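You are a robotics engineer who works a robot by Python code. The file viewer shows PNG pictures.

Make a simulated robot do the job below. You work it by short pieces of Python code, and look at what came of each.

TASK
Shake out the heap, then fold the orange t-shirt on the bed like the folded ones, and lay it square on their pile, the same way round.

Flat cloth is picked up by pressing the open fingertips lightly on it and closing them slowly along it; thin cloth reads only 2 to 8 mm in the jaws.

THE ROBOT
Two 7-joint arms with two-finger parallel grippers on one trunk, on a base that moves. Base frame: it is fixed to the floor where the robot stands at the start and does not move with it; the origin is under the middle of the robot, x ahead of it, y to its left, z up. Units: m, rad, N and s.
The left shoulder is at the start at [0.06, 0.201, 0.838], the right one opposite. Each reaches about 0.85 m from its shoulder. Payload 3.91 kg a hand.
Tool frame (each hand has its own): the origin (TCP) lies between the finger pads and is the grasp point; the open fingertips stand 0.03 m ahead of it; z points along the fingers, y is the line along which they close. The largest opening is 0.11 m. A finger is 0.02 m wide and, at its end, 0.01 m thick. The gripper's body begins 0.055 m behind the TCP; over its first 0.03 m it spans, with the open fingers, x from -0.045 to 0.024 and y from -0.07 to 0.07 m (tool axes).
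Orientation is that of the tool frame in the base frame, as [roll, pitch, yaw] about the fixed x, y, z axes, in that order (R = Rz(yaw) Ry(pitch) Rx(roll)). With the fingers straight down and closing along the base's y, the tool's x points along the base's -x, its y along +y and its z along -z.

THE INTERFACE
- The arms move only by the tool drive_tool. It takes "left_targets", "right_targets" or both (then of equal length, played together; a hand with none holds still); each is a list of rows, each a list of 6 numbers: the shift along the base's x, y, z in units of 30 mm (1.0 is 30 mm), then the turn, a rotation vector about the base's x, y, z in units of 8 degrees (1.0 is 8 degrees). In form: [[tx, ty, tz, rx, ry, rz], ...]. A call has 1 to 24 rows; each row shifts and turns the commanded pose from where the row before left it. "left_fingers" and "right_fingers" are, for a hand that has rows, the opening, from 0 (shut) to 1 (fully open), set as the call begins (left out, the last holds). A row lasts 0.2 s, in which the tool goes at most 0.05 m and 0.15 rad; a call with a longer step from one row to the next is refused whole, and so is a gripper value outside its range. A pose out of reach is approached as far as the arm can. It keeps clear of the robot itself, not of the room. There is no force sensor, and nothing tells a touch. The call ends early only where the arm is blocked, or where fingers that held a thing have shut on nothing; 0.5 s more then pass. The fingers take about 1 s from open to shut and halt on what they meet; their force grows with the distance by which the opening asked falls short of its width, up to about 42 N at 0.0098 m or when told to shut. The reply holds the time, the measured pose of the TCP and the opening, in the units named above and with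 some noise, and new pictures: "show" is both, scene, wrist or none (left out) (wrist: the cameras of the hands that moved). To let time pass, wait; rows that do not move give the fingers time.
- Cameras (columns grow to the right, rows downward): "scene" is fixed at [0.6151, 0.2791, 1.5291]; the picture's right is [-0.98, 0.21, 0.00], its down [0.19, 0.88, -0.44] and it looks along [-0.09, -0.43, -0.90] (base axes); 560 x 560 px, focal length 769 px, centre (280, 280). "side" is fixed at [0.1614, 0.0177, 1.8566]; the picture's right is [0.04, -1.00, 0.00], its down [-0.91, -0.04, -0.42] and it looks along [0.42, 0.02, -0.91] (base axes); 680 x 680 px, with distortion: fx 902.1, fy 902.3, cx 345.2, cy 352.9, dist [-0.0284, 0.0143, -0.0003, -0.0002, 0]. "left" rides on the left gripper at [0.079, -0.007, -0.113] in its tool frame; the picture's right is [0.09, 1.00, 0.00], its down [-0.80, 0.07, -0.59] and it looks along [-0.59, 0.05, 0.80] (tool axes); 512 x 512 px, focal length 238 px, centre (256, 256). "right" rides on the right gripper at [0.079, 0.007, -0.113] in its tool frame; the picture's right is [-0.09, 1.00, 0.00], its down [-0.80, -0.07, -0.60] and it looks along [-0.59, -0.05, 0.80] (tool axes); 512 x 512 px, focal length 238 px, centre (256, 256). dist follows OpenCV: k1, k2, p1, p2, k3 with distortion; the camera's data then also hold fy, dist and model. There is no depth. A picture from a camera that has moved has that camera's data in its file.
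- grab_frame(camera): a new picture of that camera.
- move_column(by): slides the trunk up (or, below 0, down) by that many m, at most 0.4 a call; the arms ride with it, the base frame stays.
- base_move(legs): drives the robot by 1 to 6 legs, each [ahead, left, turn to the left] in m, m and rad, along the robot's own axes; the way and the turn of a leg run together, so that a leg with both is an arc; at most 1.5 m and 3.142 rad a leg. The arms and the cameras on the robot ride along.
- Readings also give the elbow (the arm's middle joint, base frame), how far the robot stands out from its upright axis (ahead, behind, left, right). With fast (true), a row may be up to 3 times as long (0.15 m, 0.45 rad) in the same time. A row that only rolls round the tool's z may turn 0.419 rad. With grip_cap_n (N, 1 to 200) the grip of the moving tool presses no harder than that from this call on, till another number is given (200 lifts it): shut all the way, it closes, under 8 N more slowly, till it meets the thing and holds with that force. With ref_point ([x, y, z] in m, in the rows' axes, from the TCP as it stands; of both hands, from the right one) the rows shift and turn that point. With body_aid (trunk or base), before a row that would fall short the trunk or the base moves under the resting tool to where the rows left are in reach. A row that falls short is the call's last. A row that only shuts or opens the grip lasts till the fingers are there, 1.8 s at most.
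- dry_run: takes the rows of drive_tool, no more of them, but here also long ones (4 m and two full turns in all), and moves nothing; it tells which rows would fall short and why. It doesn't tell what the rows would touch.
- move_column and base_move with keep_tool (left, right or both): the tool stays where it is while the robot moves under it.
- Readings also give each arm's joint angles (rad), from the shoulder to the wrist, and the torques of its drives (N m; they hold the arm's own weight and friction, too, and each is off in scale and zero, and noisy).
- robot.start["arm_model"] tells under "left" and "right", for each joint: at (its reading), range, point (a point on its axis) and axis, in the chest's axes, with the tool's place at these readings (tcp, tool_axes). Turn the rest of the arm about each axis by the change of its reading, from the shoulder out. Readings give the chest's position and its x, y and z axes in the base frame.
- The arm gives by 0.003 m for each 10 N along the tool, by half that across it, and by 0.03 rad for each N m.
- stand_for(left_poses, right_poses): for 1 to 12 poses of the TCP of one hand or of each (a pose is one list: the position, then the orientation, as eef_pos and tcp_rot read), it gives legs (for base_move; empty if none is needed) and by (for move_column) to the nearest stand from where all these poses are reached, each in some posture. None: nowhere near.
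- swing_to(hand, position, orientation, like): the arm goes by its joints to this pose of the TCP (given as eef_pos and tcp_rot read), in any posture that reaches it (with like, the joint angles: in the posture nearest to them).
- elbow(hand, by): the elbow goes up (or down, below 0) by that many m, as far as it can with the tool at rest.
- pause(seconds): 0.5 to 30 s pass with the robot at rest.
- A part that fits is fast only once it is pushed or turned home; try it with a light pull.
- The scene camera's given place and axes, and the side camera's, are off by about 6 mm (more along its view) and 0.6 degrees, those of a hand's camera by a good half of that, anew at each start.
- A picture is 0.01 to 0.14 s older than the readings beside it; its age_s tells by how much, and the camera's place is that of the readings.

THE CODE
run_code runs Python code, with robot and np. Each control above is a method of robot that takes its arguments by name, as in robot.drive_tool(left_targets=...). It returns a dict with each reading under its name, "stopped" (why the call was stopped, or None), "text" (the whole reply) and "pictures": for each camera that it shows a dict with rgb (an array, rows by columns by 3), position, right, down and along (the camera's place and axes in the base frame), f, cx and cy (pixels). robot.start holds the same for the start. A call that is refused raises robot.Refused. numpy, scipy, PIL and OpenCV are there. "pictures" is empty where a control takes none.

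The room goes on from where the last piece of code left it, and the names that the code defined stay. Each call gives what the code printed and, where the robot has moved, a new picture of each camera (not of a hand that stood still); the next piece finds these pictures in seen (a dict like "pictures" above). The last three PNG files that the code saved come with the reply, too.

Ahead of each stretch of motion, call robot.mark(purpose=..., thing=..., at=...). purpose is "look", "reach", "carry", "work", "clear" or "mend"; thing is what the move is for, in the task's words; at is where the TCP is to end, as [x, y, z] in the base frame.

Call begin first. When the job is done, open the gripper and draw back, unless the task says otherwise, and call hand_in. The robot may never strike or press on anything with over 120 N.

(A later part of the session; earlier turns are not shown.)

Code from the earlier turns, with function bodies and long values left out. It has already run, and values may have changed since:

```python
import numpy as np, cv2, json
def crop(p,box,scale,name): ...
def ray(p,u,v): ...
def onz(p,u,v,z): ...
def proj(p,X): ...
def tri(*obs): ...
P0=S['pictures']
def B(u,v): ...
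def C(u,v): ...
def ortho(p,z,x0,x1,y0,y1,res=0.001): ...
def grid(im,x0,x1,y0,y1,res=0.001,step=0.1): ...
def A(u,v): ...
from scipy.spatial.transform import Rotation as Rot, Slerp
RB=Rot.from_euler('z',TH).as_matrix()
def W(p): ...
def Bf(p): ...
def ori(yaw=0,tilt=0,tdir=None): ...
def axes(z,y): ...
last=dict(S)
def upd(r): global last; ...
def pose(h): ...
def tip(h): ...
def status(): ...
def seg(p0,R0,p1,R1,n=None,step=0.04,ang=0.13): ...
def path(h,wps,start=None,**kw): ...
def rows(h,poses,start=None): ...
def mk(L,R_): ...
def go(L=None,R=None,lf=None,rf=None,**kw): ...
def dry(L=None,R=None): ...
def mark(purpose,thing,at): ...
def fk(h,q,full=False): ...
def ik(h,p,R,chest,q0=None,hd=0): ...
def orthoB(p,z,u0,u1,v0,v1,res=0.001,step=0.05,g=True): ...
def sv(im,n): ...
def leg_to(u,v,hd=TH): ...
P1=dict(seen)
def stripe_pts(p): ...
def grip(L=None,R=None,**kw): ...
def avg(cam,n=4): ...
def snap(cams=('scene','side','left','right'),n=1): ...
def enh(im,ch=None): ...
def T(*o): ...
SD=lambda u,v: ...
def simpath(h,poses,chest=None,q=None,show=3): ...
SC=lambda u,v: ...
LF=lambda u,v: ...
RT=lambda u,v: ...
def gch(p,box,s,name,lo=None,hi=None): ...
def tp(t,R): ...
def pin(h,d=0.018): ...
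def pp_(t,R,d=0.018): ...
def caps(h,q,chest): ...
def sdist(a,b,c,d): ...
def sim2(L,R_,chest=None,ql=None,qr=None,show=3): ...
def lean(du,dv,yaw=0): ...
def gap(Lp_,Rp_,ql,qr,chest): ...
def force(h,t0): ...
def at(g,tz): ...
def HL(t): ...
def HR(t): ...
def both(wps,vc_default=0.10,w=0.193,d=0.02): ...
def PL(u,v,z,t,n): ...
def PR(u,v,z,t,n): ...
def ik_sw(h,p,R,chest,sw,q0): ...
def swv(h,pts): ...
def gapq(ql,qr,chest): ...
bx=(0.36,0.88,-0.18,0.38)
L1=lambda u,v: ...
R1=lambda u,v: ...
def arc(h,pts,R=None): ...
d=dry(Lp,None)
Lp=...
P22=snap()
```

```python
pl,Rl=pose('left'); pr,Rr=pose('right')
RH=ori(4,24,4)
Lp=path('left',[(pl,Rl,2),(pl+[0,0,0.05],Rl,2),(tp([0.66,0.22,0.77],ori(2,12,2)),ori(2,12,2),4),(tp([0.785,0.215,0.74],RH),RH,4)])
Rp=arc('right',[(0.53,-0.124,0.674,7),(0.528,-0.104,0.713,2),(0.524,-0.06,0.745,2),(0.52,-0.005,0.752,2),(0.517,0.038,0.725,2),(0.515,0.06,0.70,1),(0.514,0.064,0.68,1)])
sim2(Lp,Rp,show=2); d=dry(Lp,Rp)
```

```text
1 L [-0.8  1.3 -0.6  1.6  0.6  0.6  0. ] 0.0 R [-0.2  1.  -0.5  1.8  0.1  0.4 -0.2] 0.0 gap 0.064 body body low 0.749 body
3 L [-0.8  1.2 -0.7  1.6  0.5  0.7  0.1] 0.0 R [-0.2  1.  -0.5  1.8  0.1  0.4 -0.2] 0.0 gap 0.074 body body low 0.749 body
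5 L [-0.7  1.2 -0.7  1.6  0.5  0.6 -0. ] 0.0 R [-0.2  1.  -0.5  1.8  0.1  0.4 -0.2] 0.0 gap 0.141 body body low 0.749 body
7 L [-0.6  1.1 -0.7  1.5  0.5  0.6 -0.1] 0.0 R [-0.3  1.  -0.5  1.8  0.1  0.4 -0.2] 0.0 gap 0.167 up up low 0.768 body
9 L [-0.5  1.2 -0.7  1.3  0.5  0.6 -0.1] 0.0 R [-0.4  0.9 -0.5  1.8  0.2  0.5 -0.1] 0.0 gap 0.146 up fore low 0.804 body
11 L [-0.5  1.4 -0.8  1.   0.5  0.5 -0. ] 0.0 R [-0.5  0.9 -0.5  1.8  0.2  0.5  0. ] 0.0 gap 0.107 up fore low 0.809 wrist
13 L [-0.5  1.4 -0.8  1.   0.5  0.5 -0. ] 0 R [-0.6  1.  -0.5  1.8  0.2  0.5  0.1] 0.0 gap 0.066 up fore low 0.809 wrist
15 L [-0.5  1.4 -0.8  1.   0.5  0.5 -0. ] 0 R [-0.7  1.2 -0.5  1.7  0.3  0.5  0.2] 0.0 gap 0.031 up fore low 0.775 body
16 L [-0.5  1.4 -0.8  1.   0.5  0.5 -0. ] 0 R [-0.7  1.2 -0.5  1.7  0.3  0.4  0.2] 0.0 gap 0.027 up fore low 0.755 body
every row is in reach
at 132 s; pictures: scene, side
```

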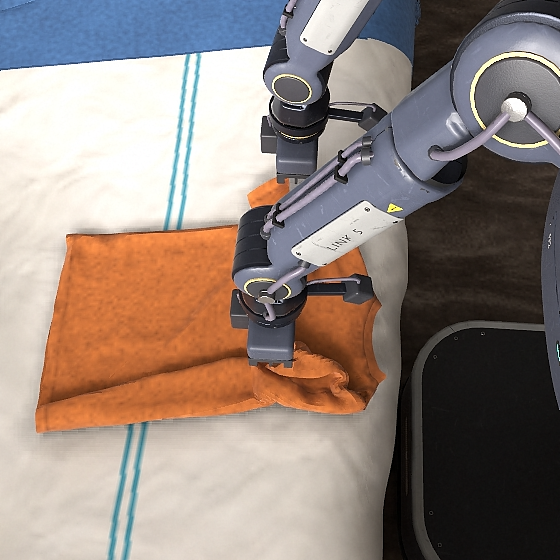

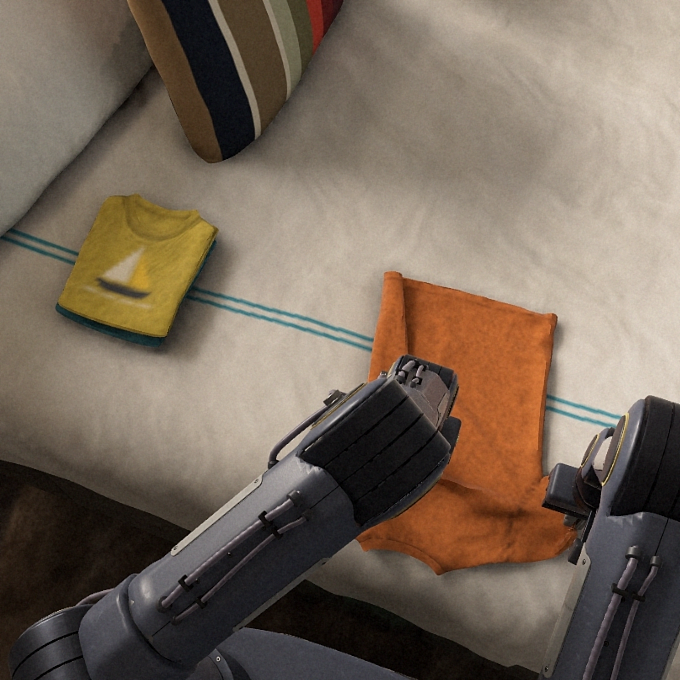

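```python
def swing(h,p,R,sw):
    ch=Bf(last['chest position']); q,e=ik_sw(h,p,R,ch,sw,last[h+'_joint angles'])
    q0=np.array(last[h+'_joint angles']); print('like',q.round(2),round(e,4),'tip z on way',[round(float((fk(h,q0+(q-q0)*s)[0]+0.03*fk(h,q0+(q-q0)*s)[1][:,2]+ch)[2]),3) for s in (0,.25,.5,.75,1)])
    return upd(robot.swing_to(hand=h,position=[float(x) for x in W(p)],orientation=[float(x) for x in Rot.from_matrix(RB@R).as_euler('xyz')],like=[float(x) for x in q]))
mark('clear','orange t-shirt (left sleeve)',[0.544,0.11,0.775])
r=go(path('left',[(pl,Rl,2),(pl+[0,0,0.065],Rl,2)]),None,lf=0.25)
mark('reach','orange t-shirt (left hem corner)',[0.785,0.21,0.69])
r=swing('left',tp([0.775,0.225,0.75],RH),RH,30); status()
P23=snap()
sv(orthoB(P23['side'],0.668,*bx,res=0.0006),'c.png'); sv(orthoB(P23['scene'],0.668,*bx,res=0.0006),'b.png')
```

```text
like [-0.01  1.2   0.19  1.12 -1.01  0.65  0.82] 0.0 tip z on way [0.746, 0.723, 0.715, 0.723, 0.75]
left tcp [0.7629 0.2242 0.777 ] tip [0.7752 0.225  0.7496] z [ 0.41  0.03 -0.91] y [-0.07  1.   -0.  ] open 0.0273 q [-0.023, 1.189, 0.168, 1.127, -1.002, 0.637, 0.826] elb [0.45 0.34 1.14]
right tcp [ 0.5301 -0.1237  0.7038] tip [ 0.5299 -0.1237  0.6738] z [-0. -0. -1.] y [-0.  1. -0.] open 0.0032 q [-0.208, 1.044, -0.471, 1.785, 0.145, 0.356, -0.178] elb [ 0.42 -0.1   1.2 ]
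t 136.6 stopped None base [0.0757 0.0982] -0.0027144412854444022 chest z 1.0222
at 137 s; pictures: scene, left, side, c.png, b.png
```

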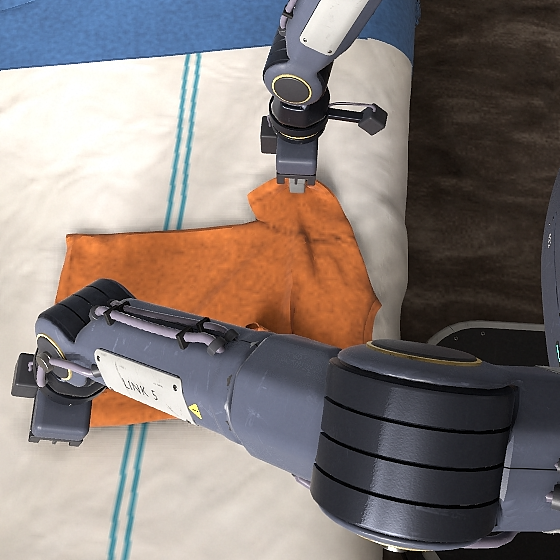

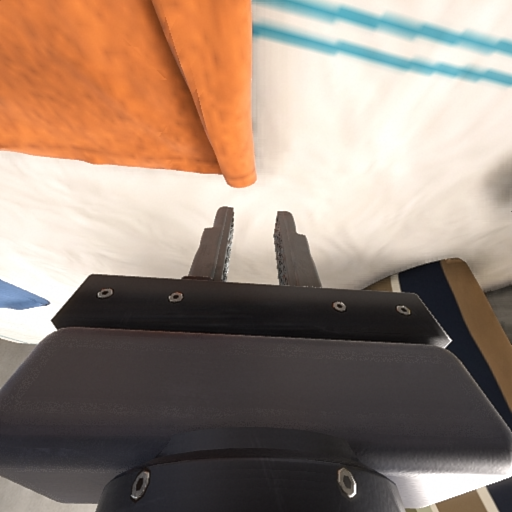

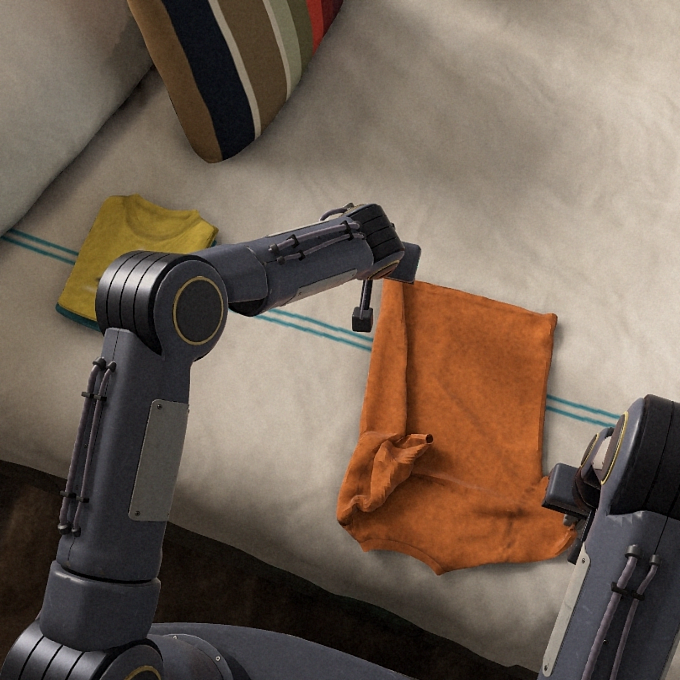

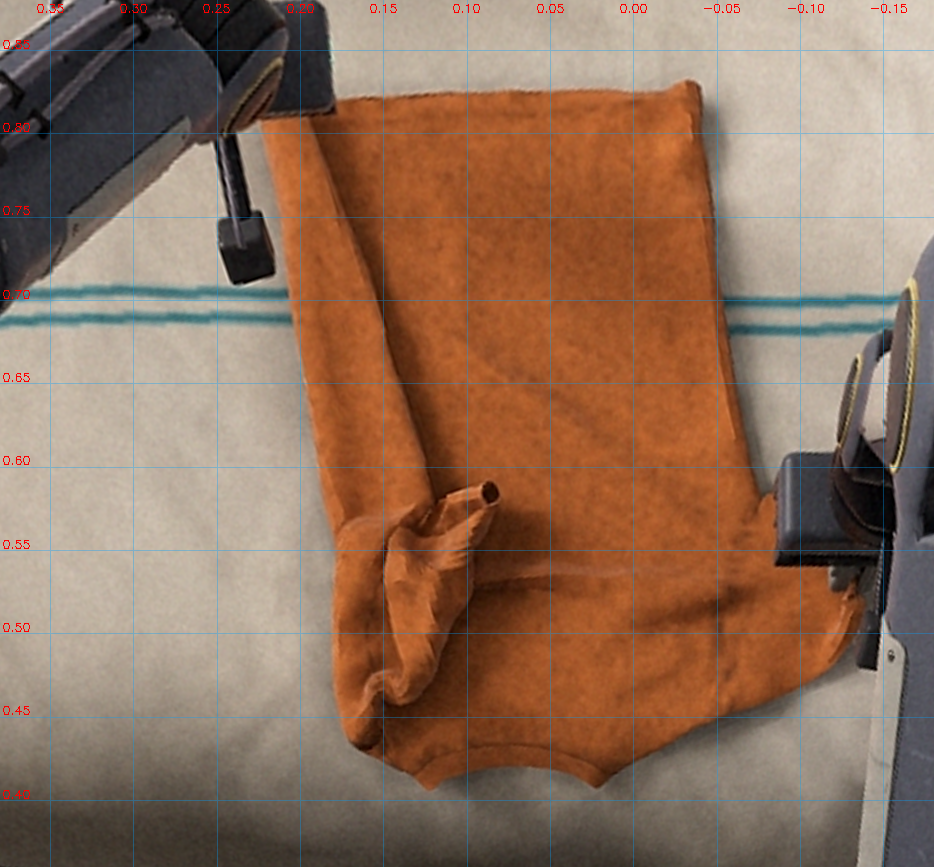

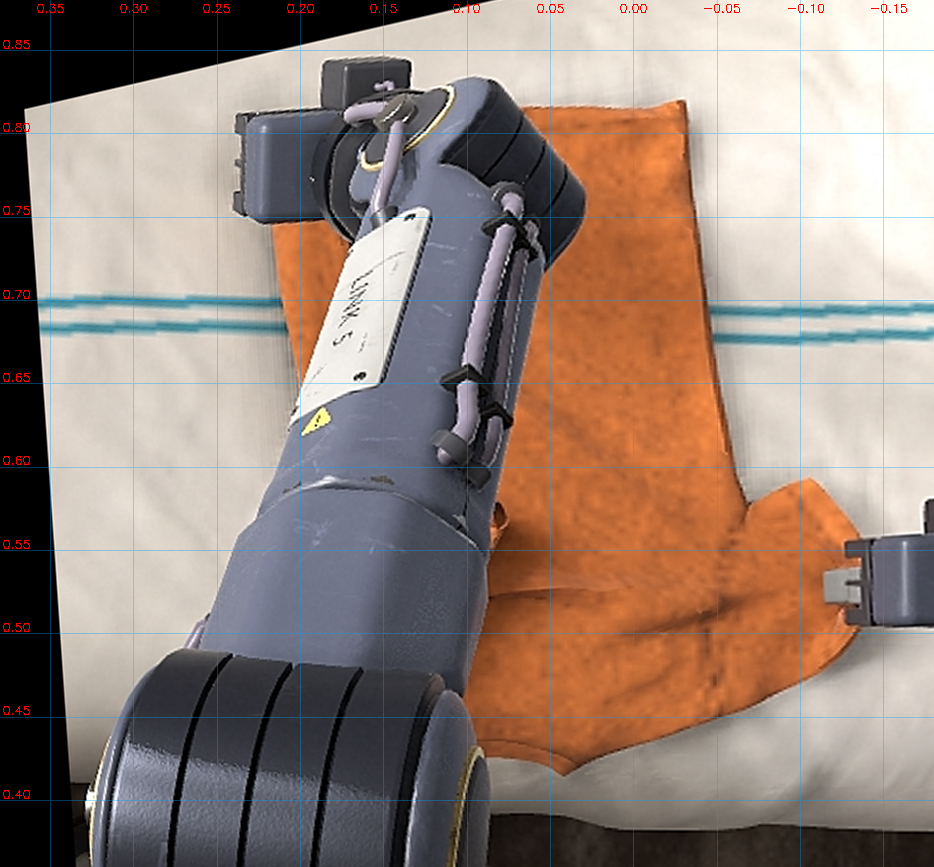

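```python
ps=avg('side',6); crop(ps,(325,415,455,560),7,'a.png'); gch(ps,(325,415,455,560),7,'b.png',10,120)
crop(P22['left'],(220,0,420,280),4,'c.png')
print(T((P23['side'],429,438),(P23['scene'],253,326)))
```

```text
(array([0.572, 0.088, 0.694]), array([0.005, 0.005]))
at 137 s; pictures: a.png, b.png, c.png
```

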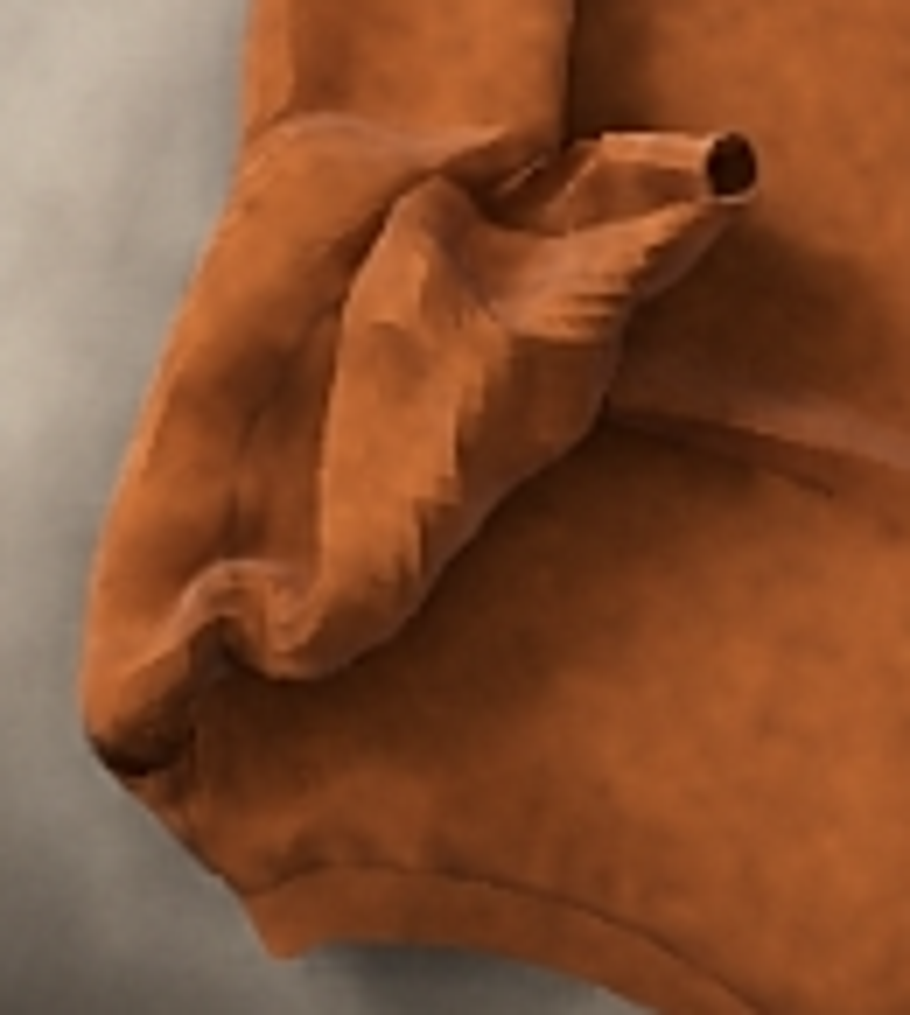

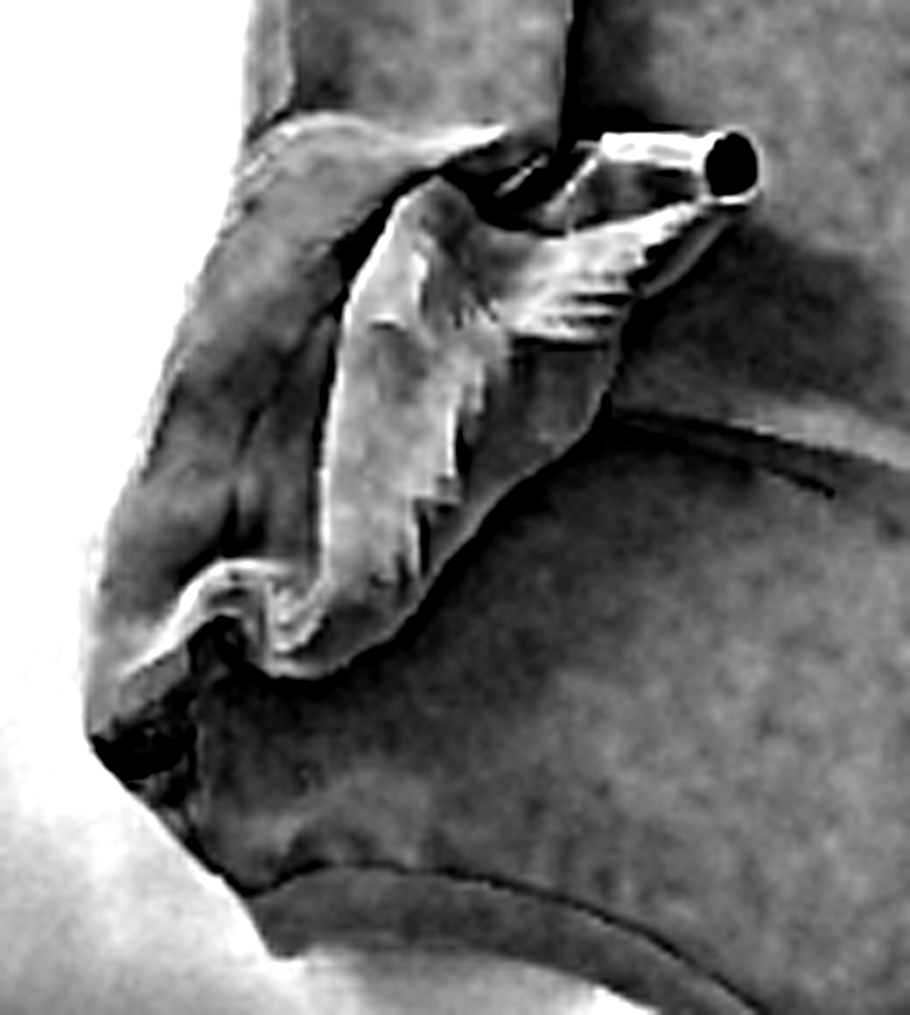

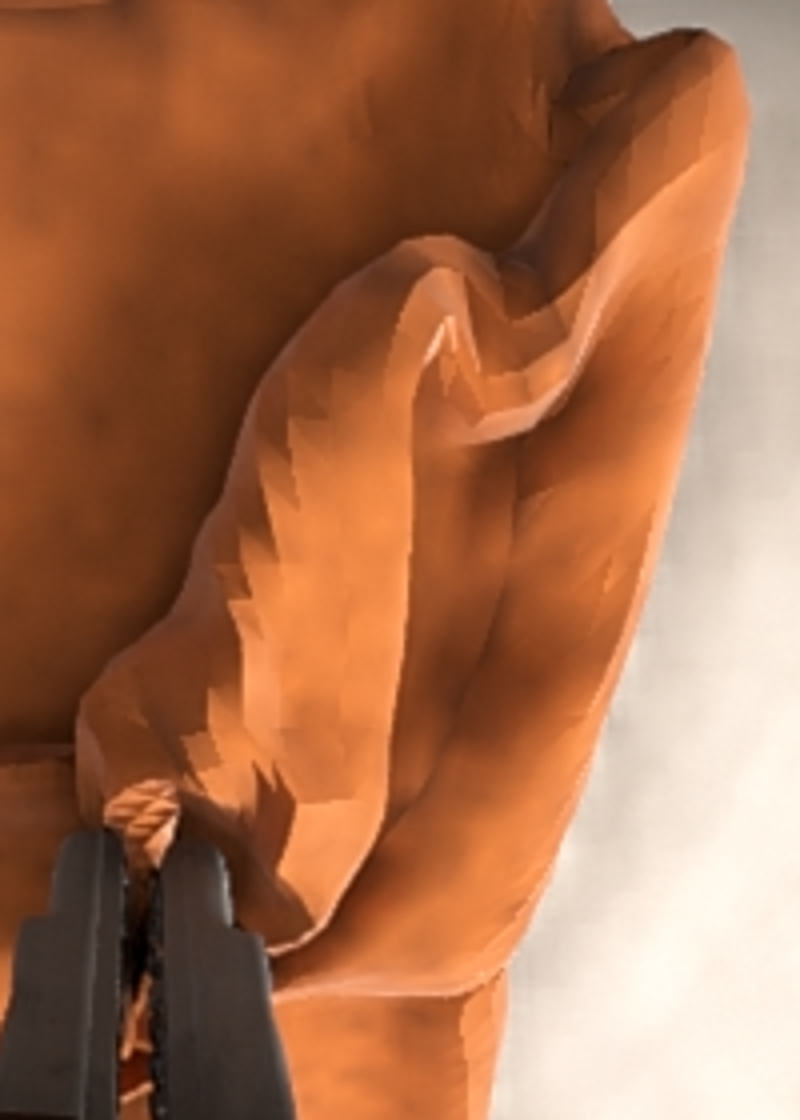

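```python
Rp=arc('right',[(0.528,-0.104,0.708,2),(0.524,-0.06,0.738,2),(0.52,-0.01,0.745,2),(0.517,0.032,0.72,2),(0.515,0.054,0.698,1),(0.514,0.058,0.679,1)])
sim2(None,Rp,show=5)
mark('work','orange t-shirt (fold the right sleeve in)',[0.514,0.058,0.709])
r=go(None,Rp); status()
P24=snap()
sv(orthoB(P24['side'],0.668,*bx,res=0.0006),'c.png'); sv(orthoB(P24['right'],0.672,0.40,0.66,-0.08,0.22,res=0.0003,step=0.02),'b.png'); sv(orthoB(P24['left'],0.672,0.68,0.86,0.08,0.30,res=0.00025,step=0.02),'a.png')
```

```text
4 L [-0.   1.2  0.2  1.1 -1.   0.6  0.8] 0 R [-0.5  1.  -0.5  1.8  0.2  0.5  0. ] 0.0 gap 0.161 cam body low 0.816 body
9 L [-0.   1.2  0.2  1.1 -1.   0.6  0.8] 0 R [-0.6  1.2 -0.5  1.7  0.3  0.4  0.2] 0.0 gap 0.105 cam body low 0.754 body
left tcp [0.7629 0.2244 0.7771] tip [0.7751 0.2252 0.7497] z [ 0.41  0.03 -0.91] y [-0.07  1.   -0.  ] open 0.0273 q [-0.023, 1.187, 0.168, 1.127, -1.0, 0.637, 0.824] elb [0.45 0.34 1.14]
right tcp [0.5144 0.0586 0.7085] tip [0.5143 0.0585 0.6785] z [-0. -0. -1.] y [ 0.  1. -0.] open 0.0032 q [-0.654, 1.21, -0.466, 1.728, 0.286, 0.419, 0.173] elb [0.39 0.04 1.2 ]
t 139.1 stopped None base [0.0757 0.0982] -0.0027144412854444022 chest z 1.0214
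at 139 s; pictures: scene, right, side, c.png, b.png, a.png
```

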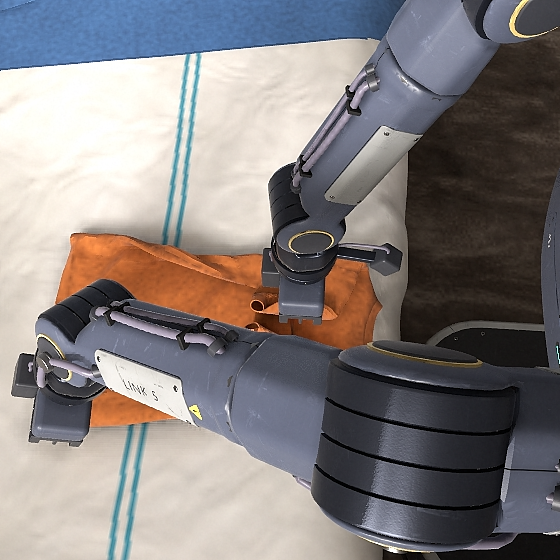

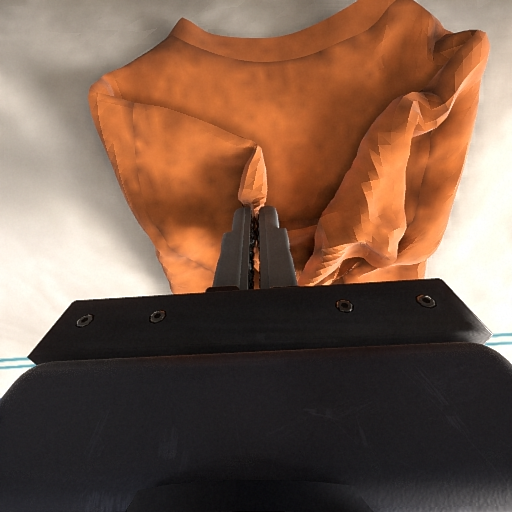

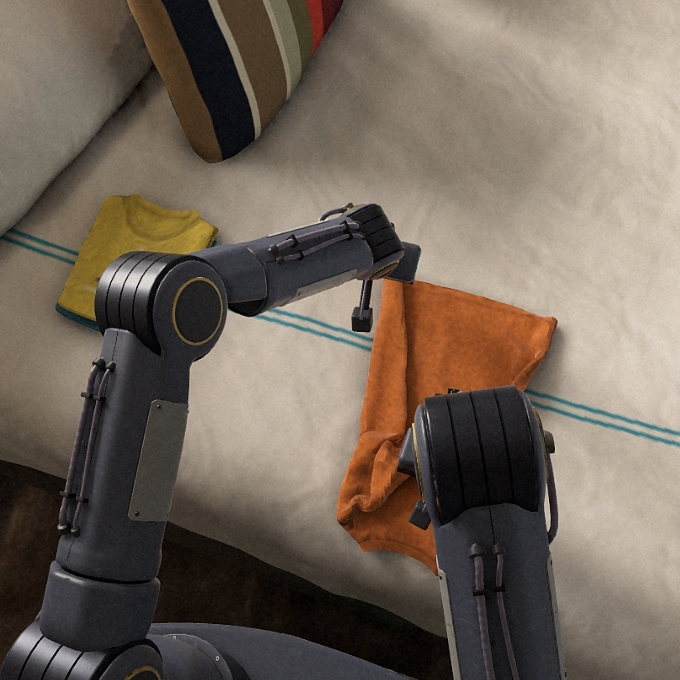

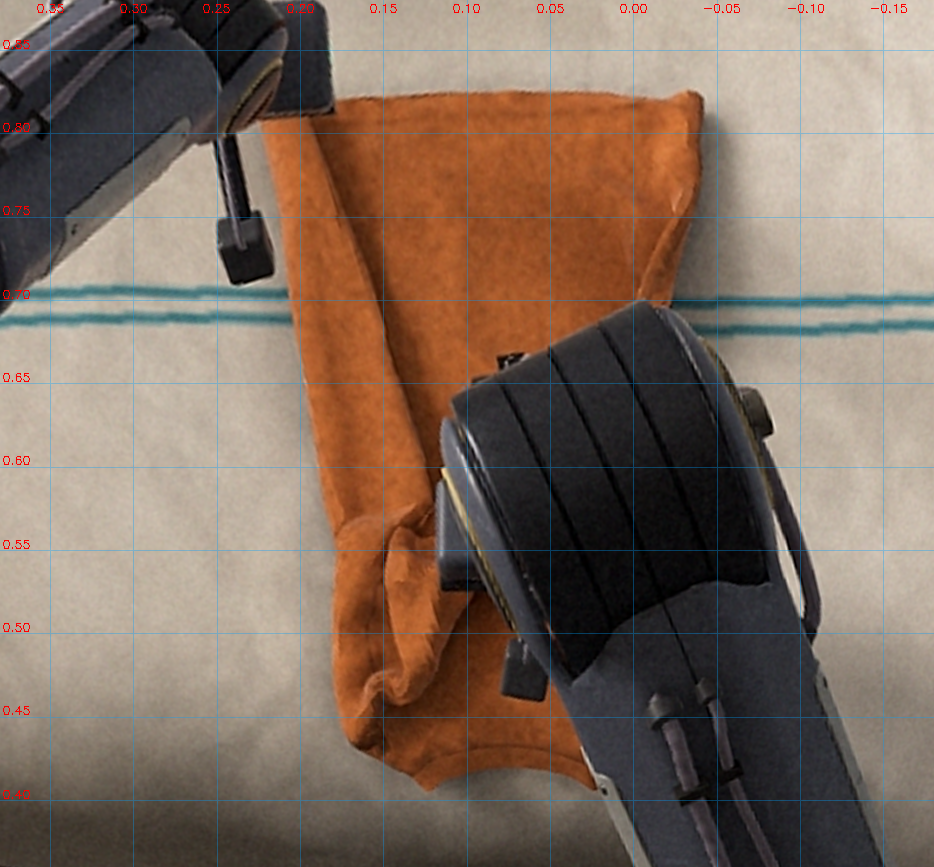

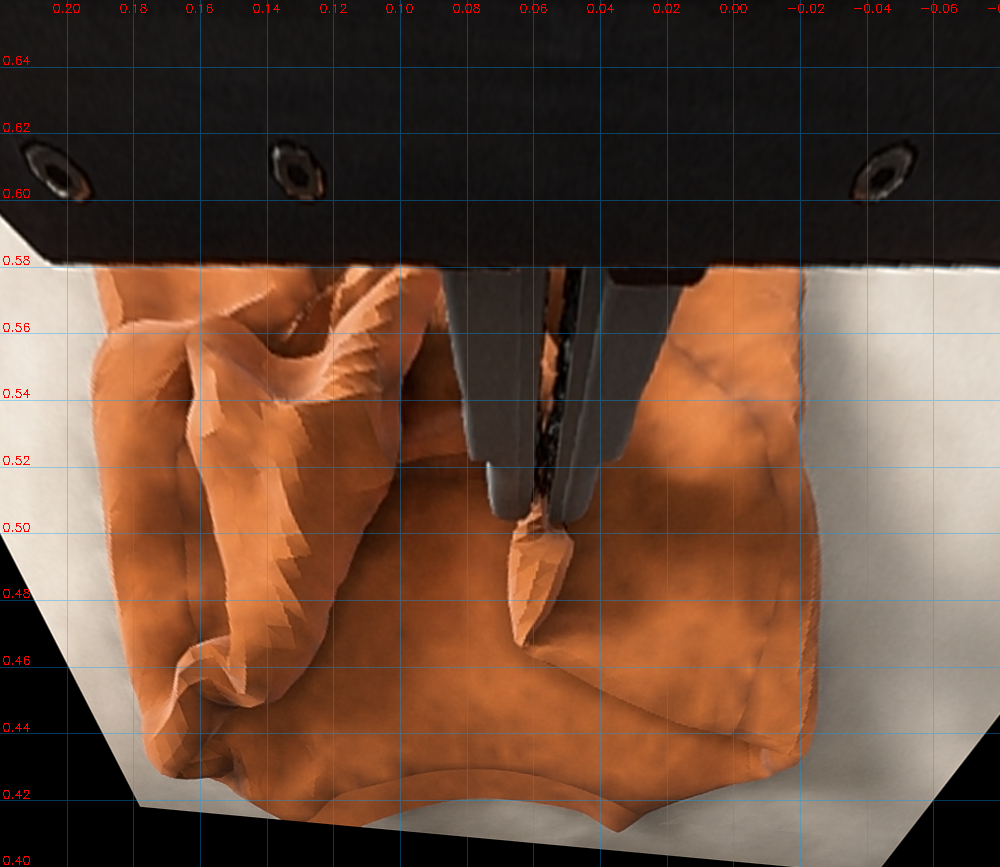

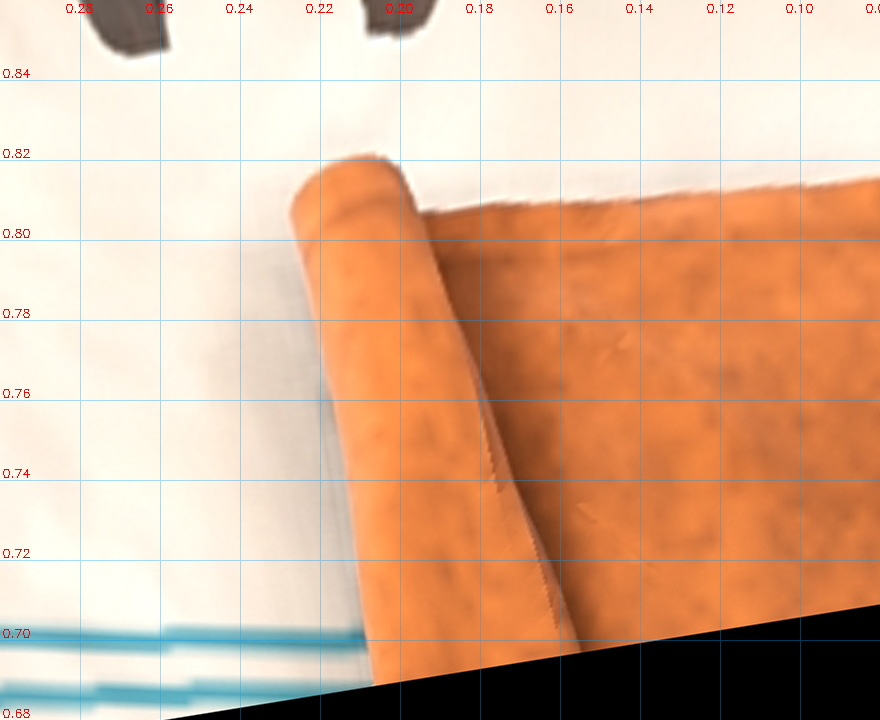

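```python
Rp=arc('right',[(0.512,0.068,0.695,1),(0.509,0.084,0.693,1),(0.508,0.090,0.680,1)])
mark('work','orange t-shirt (fold the right sleeve in)',[0.508,0.09,0.71])
r=go(None,Rp); status()
P24=snap()
sv(orthoB(P24['right'],0.675,0.40,0.66,-0.08,0.22,res=0.0003,step=0.02),'b.png'); sv(orthoB(P24['scene'],0.67,*bx,res=0.0006),'c.png')
```

```text
left tcp [0.7628 0.2246 0.777 ] tip [0.7751 0.2254 0.7496] z [ 0.41  0.03 -0.91] y [-0.07  1.   -0.  ] open 0.0273 q [-0.023, 1.187, 0.168, 1.127, -1.0, 0.637, 0.824] elb [0.45 0.34 1.14]
right tcp [0.5081 0.0901 0.7104] tip [0.5082 0.0902 0.6804] z [ 0.  0. -1.] y [0. 1. 0.] open 0.0032 q [-0.723, 1.234, -0.457, 1.707, 0.305, 0.433, 0.236] elb [0.38 0.06 1.2 ]
t 140.2 stopped None base [0.0757 0.0982] -0.0027144412854444022 chest z 1.0214
at 140 s; pictures: scene, right, side, b.png, c.png
```

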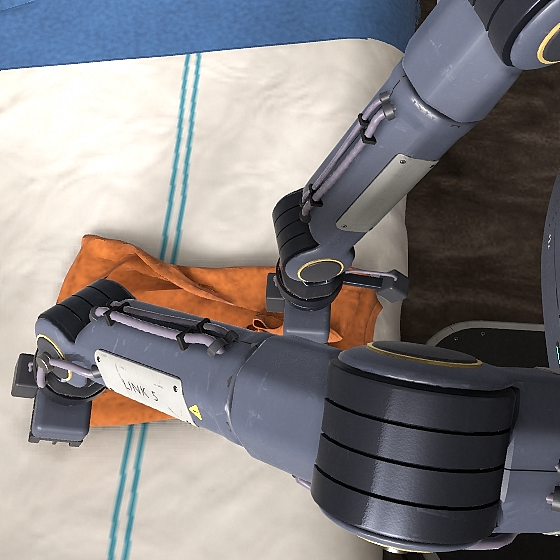

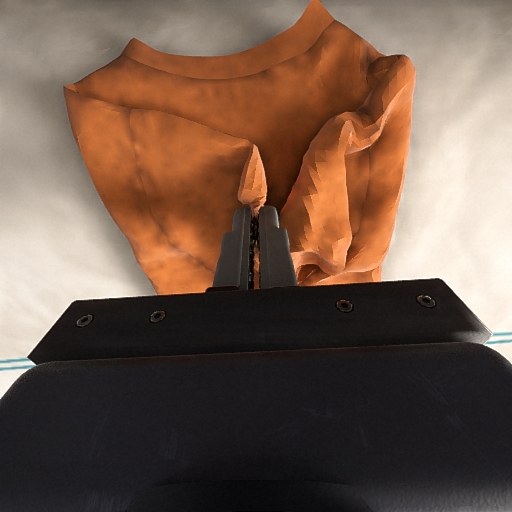

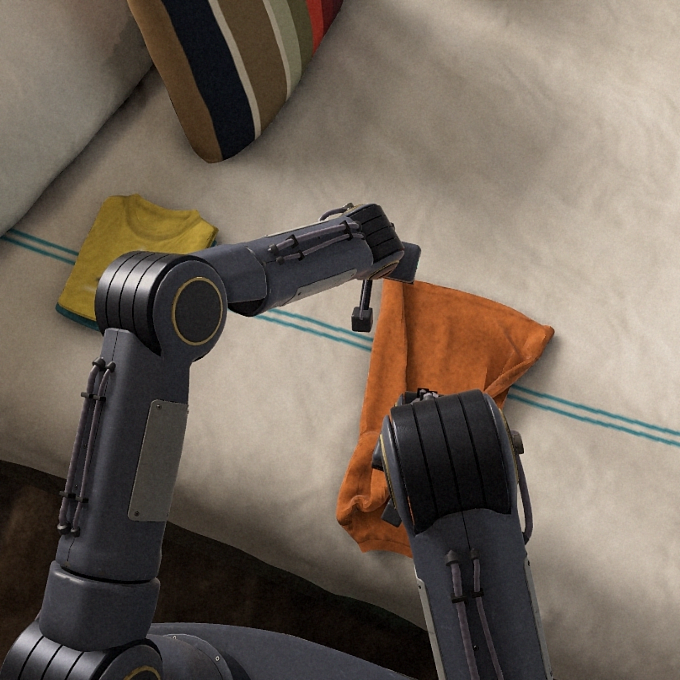

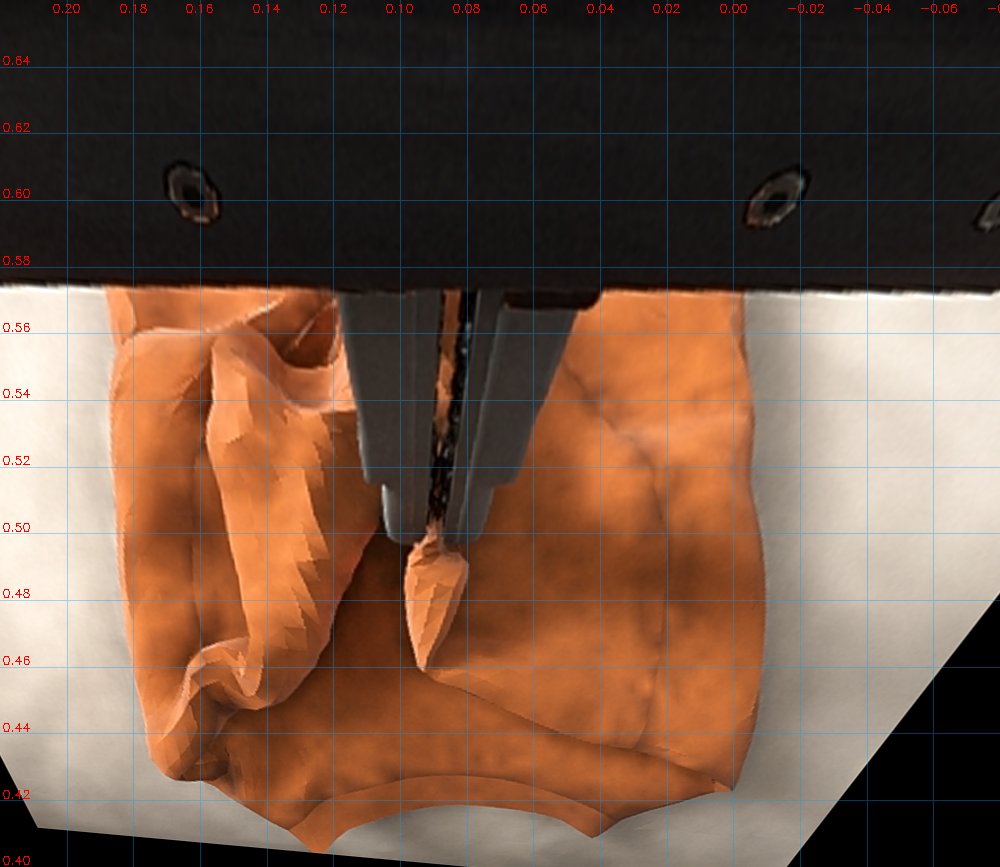

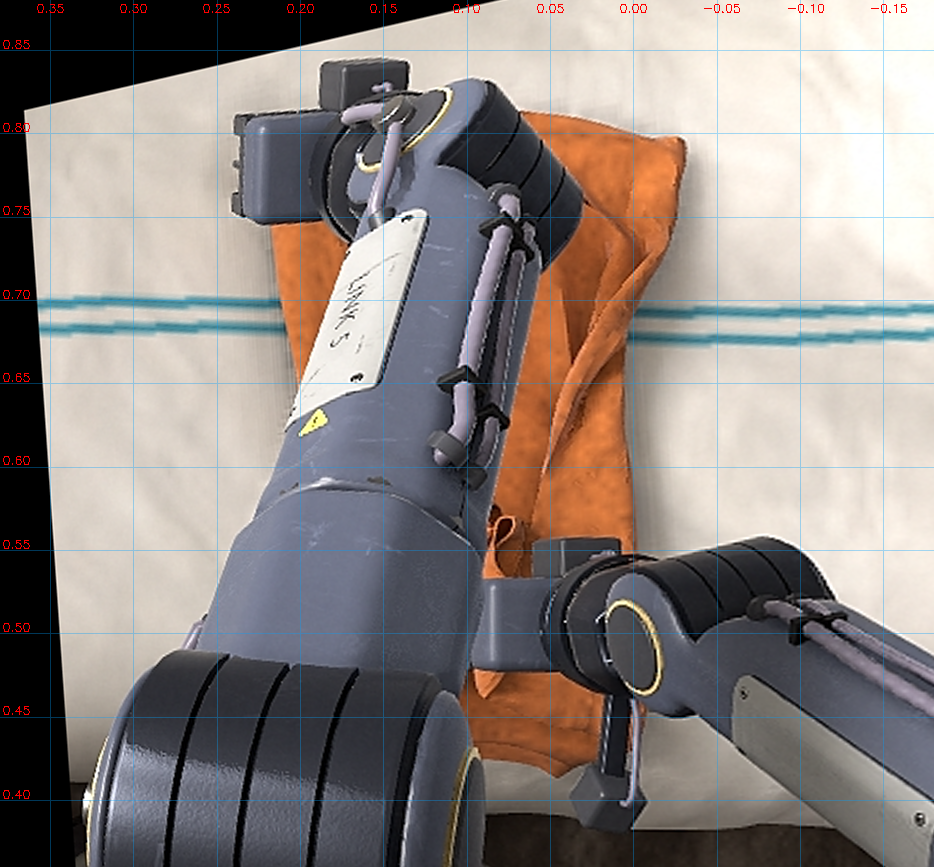

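```python
pr,Rr=pose('right'); pl,Rl=pose('left')
RHL=ori(8,24,8); RHR=ori(0,24,0)
Rp=path('right',[(pr,Rr,2),(pr+[0,0,0.055],Rr,2),(tp([0.64,0.0,0.76],ori(0,12)),ori(0,12),4),(tp([0.755,-0.025,0.745],RHR),RHR,4)])
Lp=path('left',[(pl,Rl,8),(tp([0.784,0.208,0.70],RHL),RHL,2),(tp([0.786,0.206,0.672],RHL),RHL,2)])
sim2(Lp,Rp,show=3); d=dry(Lp,Rp)
if 'every row' in d['text']:
    mark('reach','orange t-shirt (hem corners)',[0.774,0.205,0.70])
    r=go(Lp,Rp,lf=0.42,rf=0.27); status()
    P25=snap()
    crop(P25['left'],(150,100,370,300),4.5,'a.png'); sv(orthoB(P25['right'],0.67,0.66,0.86,-0.08,0.14,res=0.00025,step=0.02),'b.png'); sv(orthoB(P25['side'],0.67,*bx,res=0.0006),'c.png')
```

```text
2 L [-0.   1.2  0.2  1.1 -1.   0.6  0.8] 0.0 R [-0.8  1.2 -0.5  1.7  0.3  0.5  0.2] 0.0 gap 0.082 cam body low 0.783 body
5 L [-0.   1.2  0.2  1.1 -1.   0.6  0.8] 0.0 R [-0.7  1.1 -0.5  1.7  0.2  0.5  0.2] 0.0 gap 0.073 cam body low 0.818 wrist
8 L [-0.   1.3  0.1  1.1 -1.   0.6  0.9] 0.0 R [-0.5  1.1 -0.6  1.5  0.2  0.5  0.1] 0.0 gap 0.086 body body low 0.794 wrist
11 L [-0.   1.4  0.1  0.9 -1.   0.6  0.9] 0.0 R [-0.4  1.2 -0.5  1.2  0.2  0.4  0. ] 0.0 gap 0.079 body body low 0.741 wrist
every row is in reach
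left tcp [0.7747 0.2041 0.6999] tip [0.7866 0.2057 0.6724] z [ 0.4   0.05 -0.92] y [-0.14  0.99 -0.  ] open 0.0462 q [-0.056, 1.405, 0.103, 0.942, -0.998, 0.602, 0.911] elb [0.47 0.3  1.08]
right tcp [ 0.7432 -0.0249  0.7724] tip [ 0.7553 -0.025   0.7449] z [ 0.4  -0.   -0.92] y [ 0.  1. -0.] open 0.0294 q [-0.387, 1.21, -0.531, 1.236, 0.178, 0.403, 0.047] elb [ 0.43 -0.03  1.18]
t 143.7 stopped None base [0.0757 0.0982] -0.0027144412854444022 chest z 1.0214
at 144 s; pictures: scene, right, left, side, a.png, b.png, c.png
```

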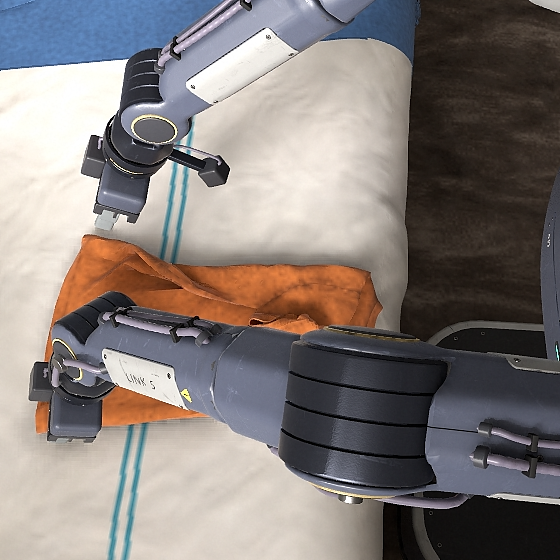

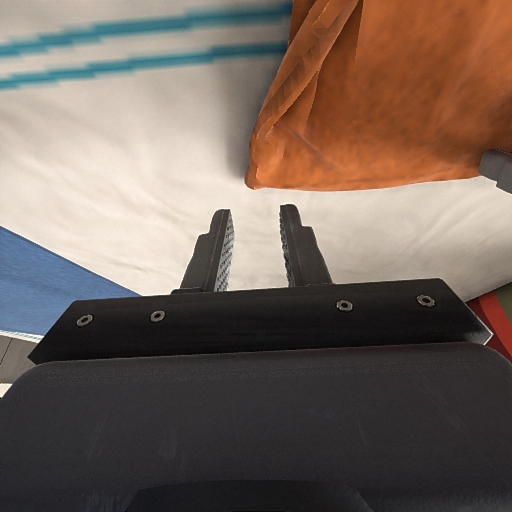

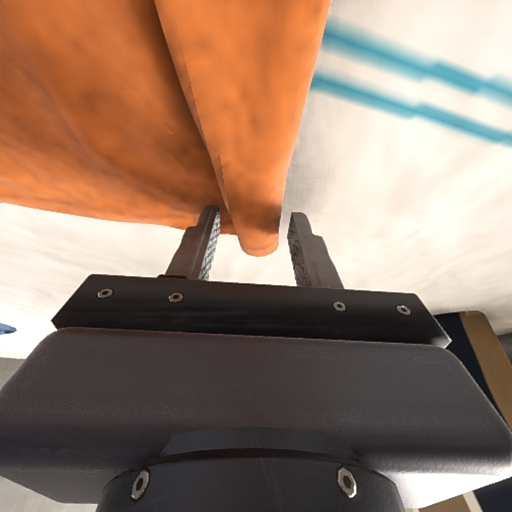

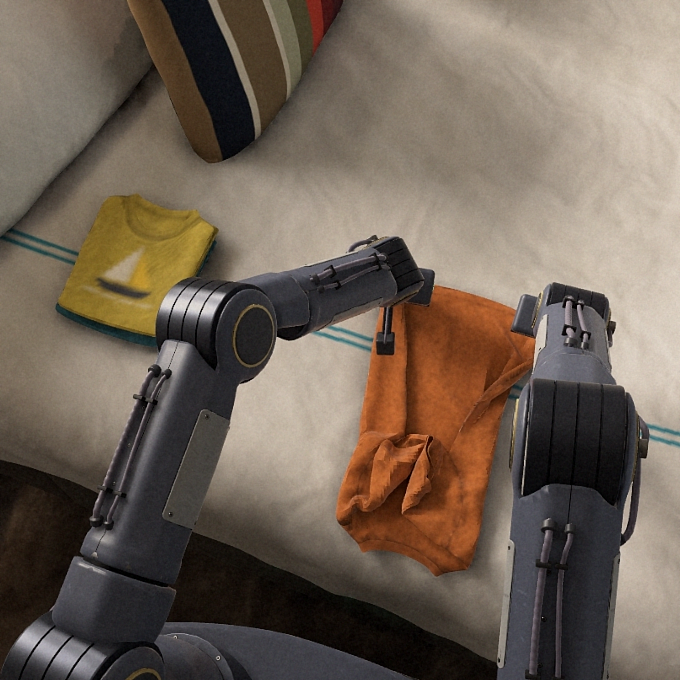

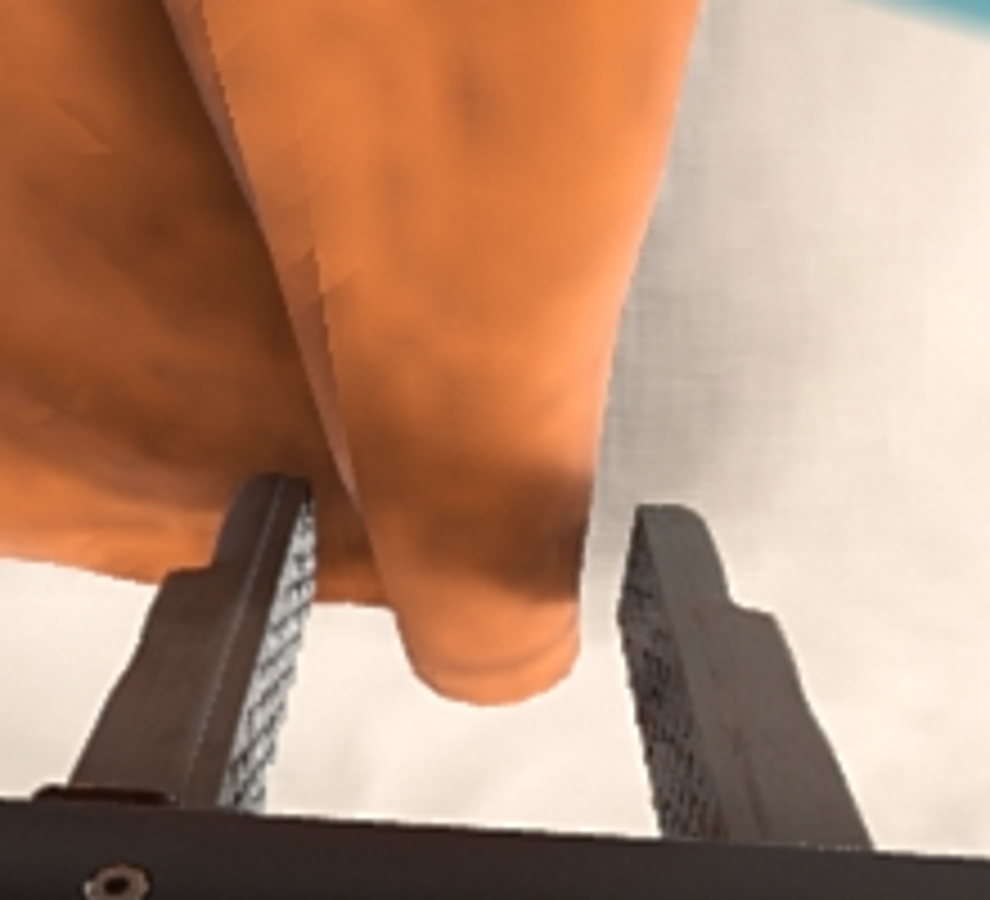

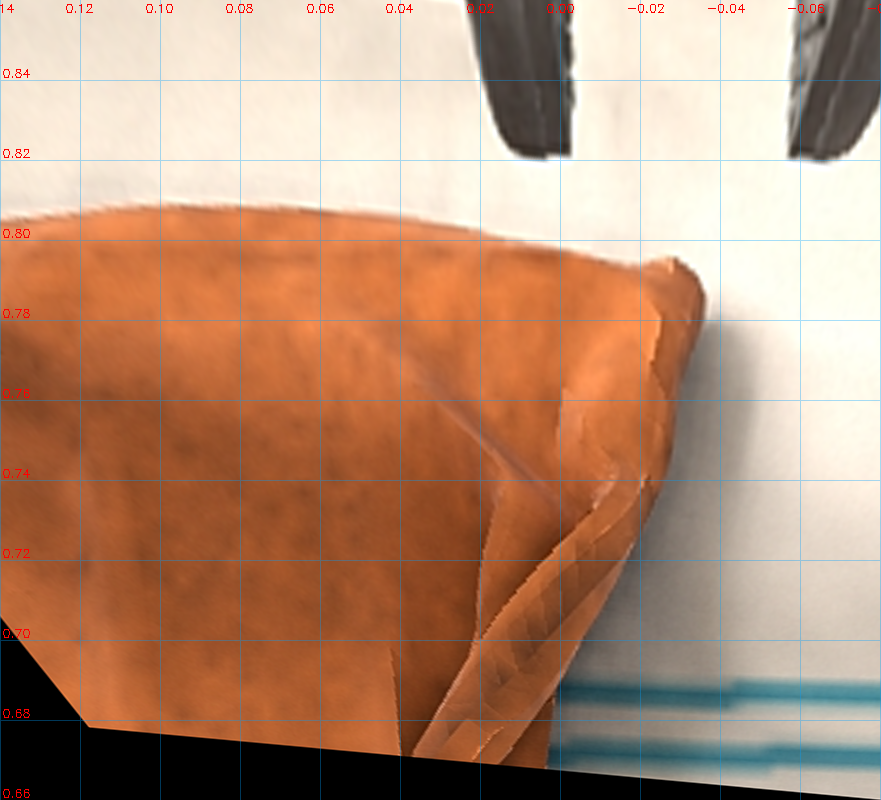

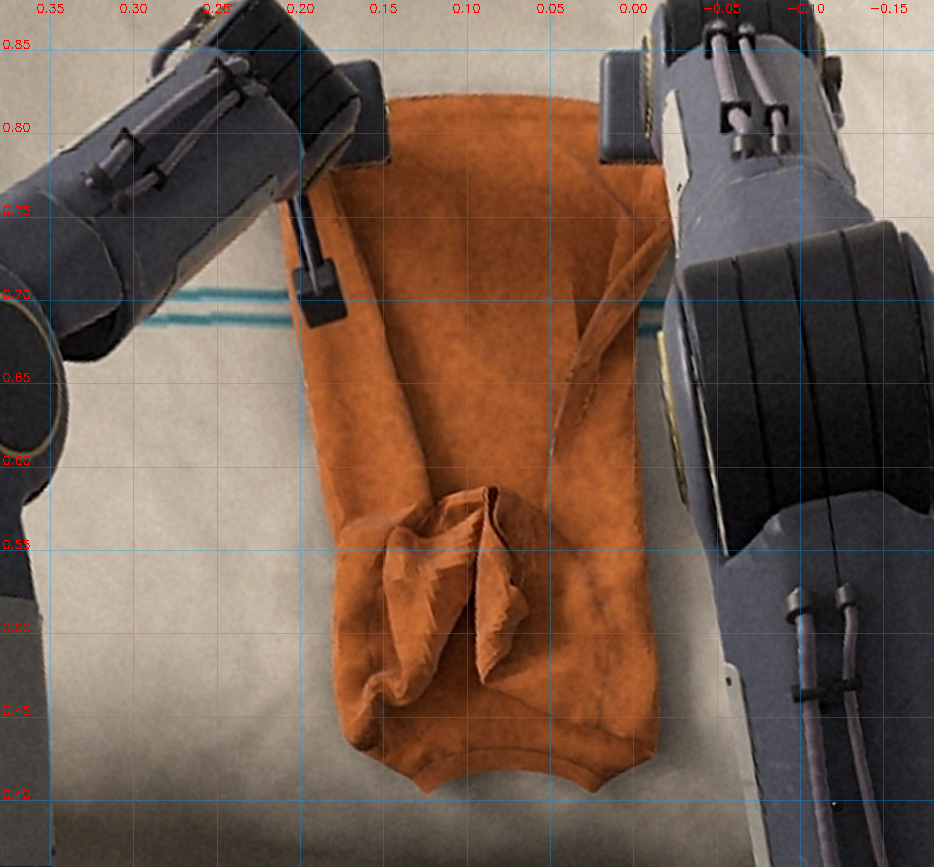

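```python
Rp=path('right',[(tp([0.770,-0.023,0.695],RHR),RHR,2),(tp([0.772,-0.023,0.665],RHR),RHR,2)])
Lp=path('left',[(tp([0.786,0.206,0.671],RHL),RHL,4)])
r=go(Lp,Rp,rf=0.3); status()
p=avg('right',1); crop(p,(150,100,370,300),4.5,'a.png')
for o in (0.15,0.0): r=grip(o,o)
status()
P26=snap(('left','right')); crop(P26['left'],(150,100,370,300),4.5,'b.png'); crop(P26['right'],(150,100,370,300),4.5,'c.png')
```

```text
left tcp [0.7735 0.2039 0.6983] tip [0.7855 0.2056 0.6708] z [ 0.4   0.05 -0.92] y [-0.14  0.99 -0.  ] open 0.0462 q [-0.056, 1.407, 0.099, 0.946, -1.0, 0.597, 0.915] elb [0.47 0.3  1.08]
right tcp [ 0.7594 -0.0227  0.6934] tip [ 0.7717 -0.0227  0.6661] z [ 0.41  0.   -0.91] y [0. 1. 0.] open 0.0333 q [-0.295, 1.408, -0.501, 1.07, 0.185, 0.342, 0.058] elb [ 0.46 -0.03  1.11]
t 144.9 stopped None base [0.0757 0.0982] -0.0027144412854444022 chest z 1.0215
left tcp [0.7731 0.204  0.6988] tip [0.7853 0.2056 0.6714] z [ 0.41  0.05 -0.91] y [-0.14  0.99 -0.  ] open 0.0038 q [-0.058, 1.401, 0.094, 0.955, -1.005, 0.586, 0.925] elb [0.47 0.3  1.08]
right tcp [ 0.7591 -0.0223  0.6935] tip [ 0.7716 -0.0222  0.6662] z [ 0.42  0.   -0.91] y [-0.  1.  0.] open 0.0028 q [-0.297, 1.407, -0.499, 1.073, 0.183, 0.337, 0.056] elb [ 0.46 -0.03  1.11]
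t 147.1 stopped None base [0.0757 0.0982] -0.0027144412854444022 chest z 1.0214
at 147 s; pictures: scene, right, left, side, a.png, b.png, c.png
```

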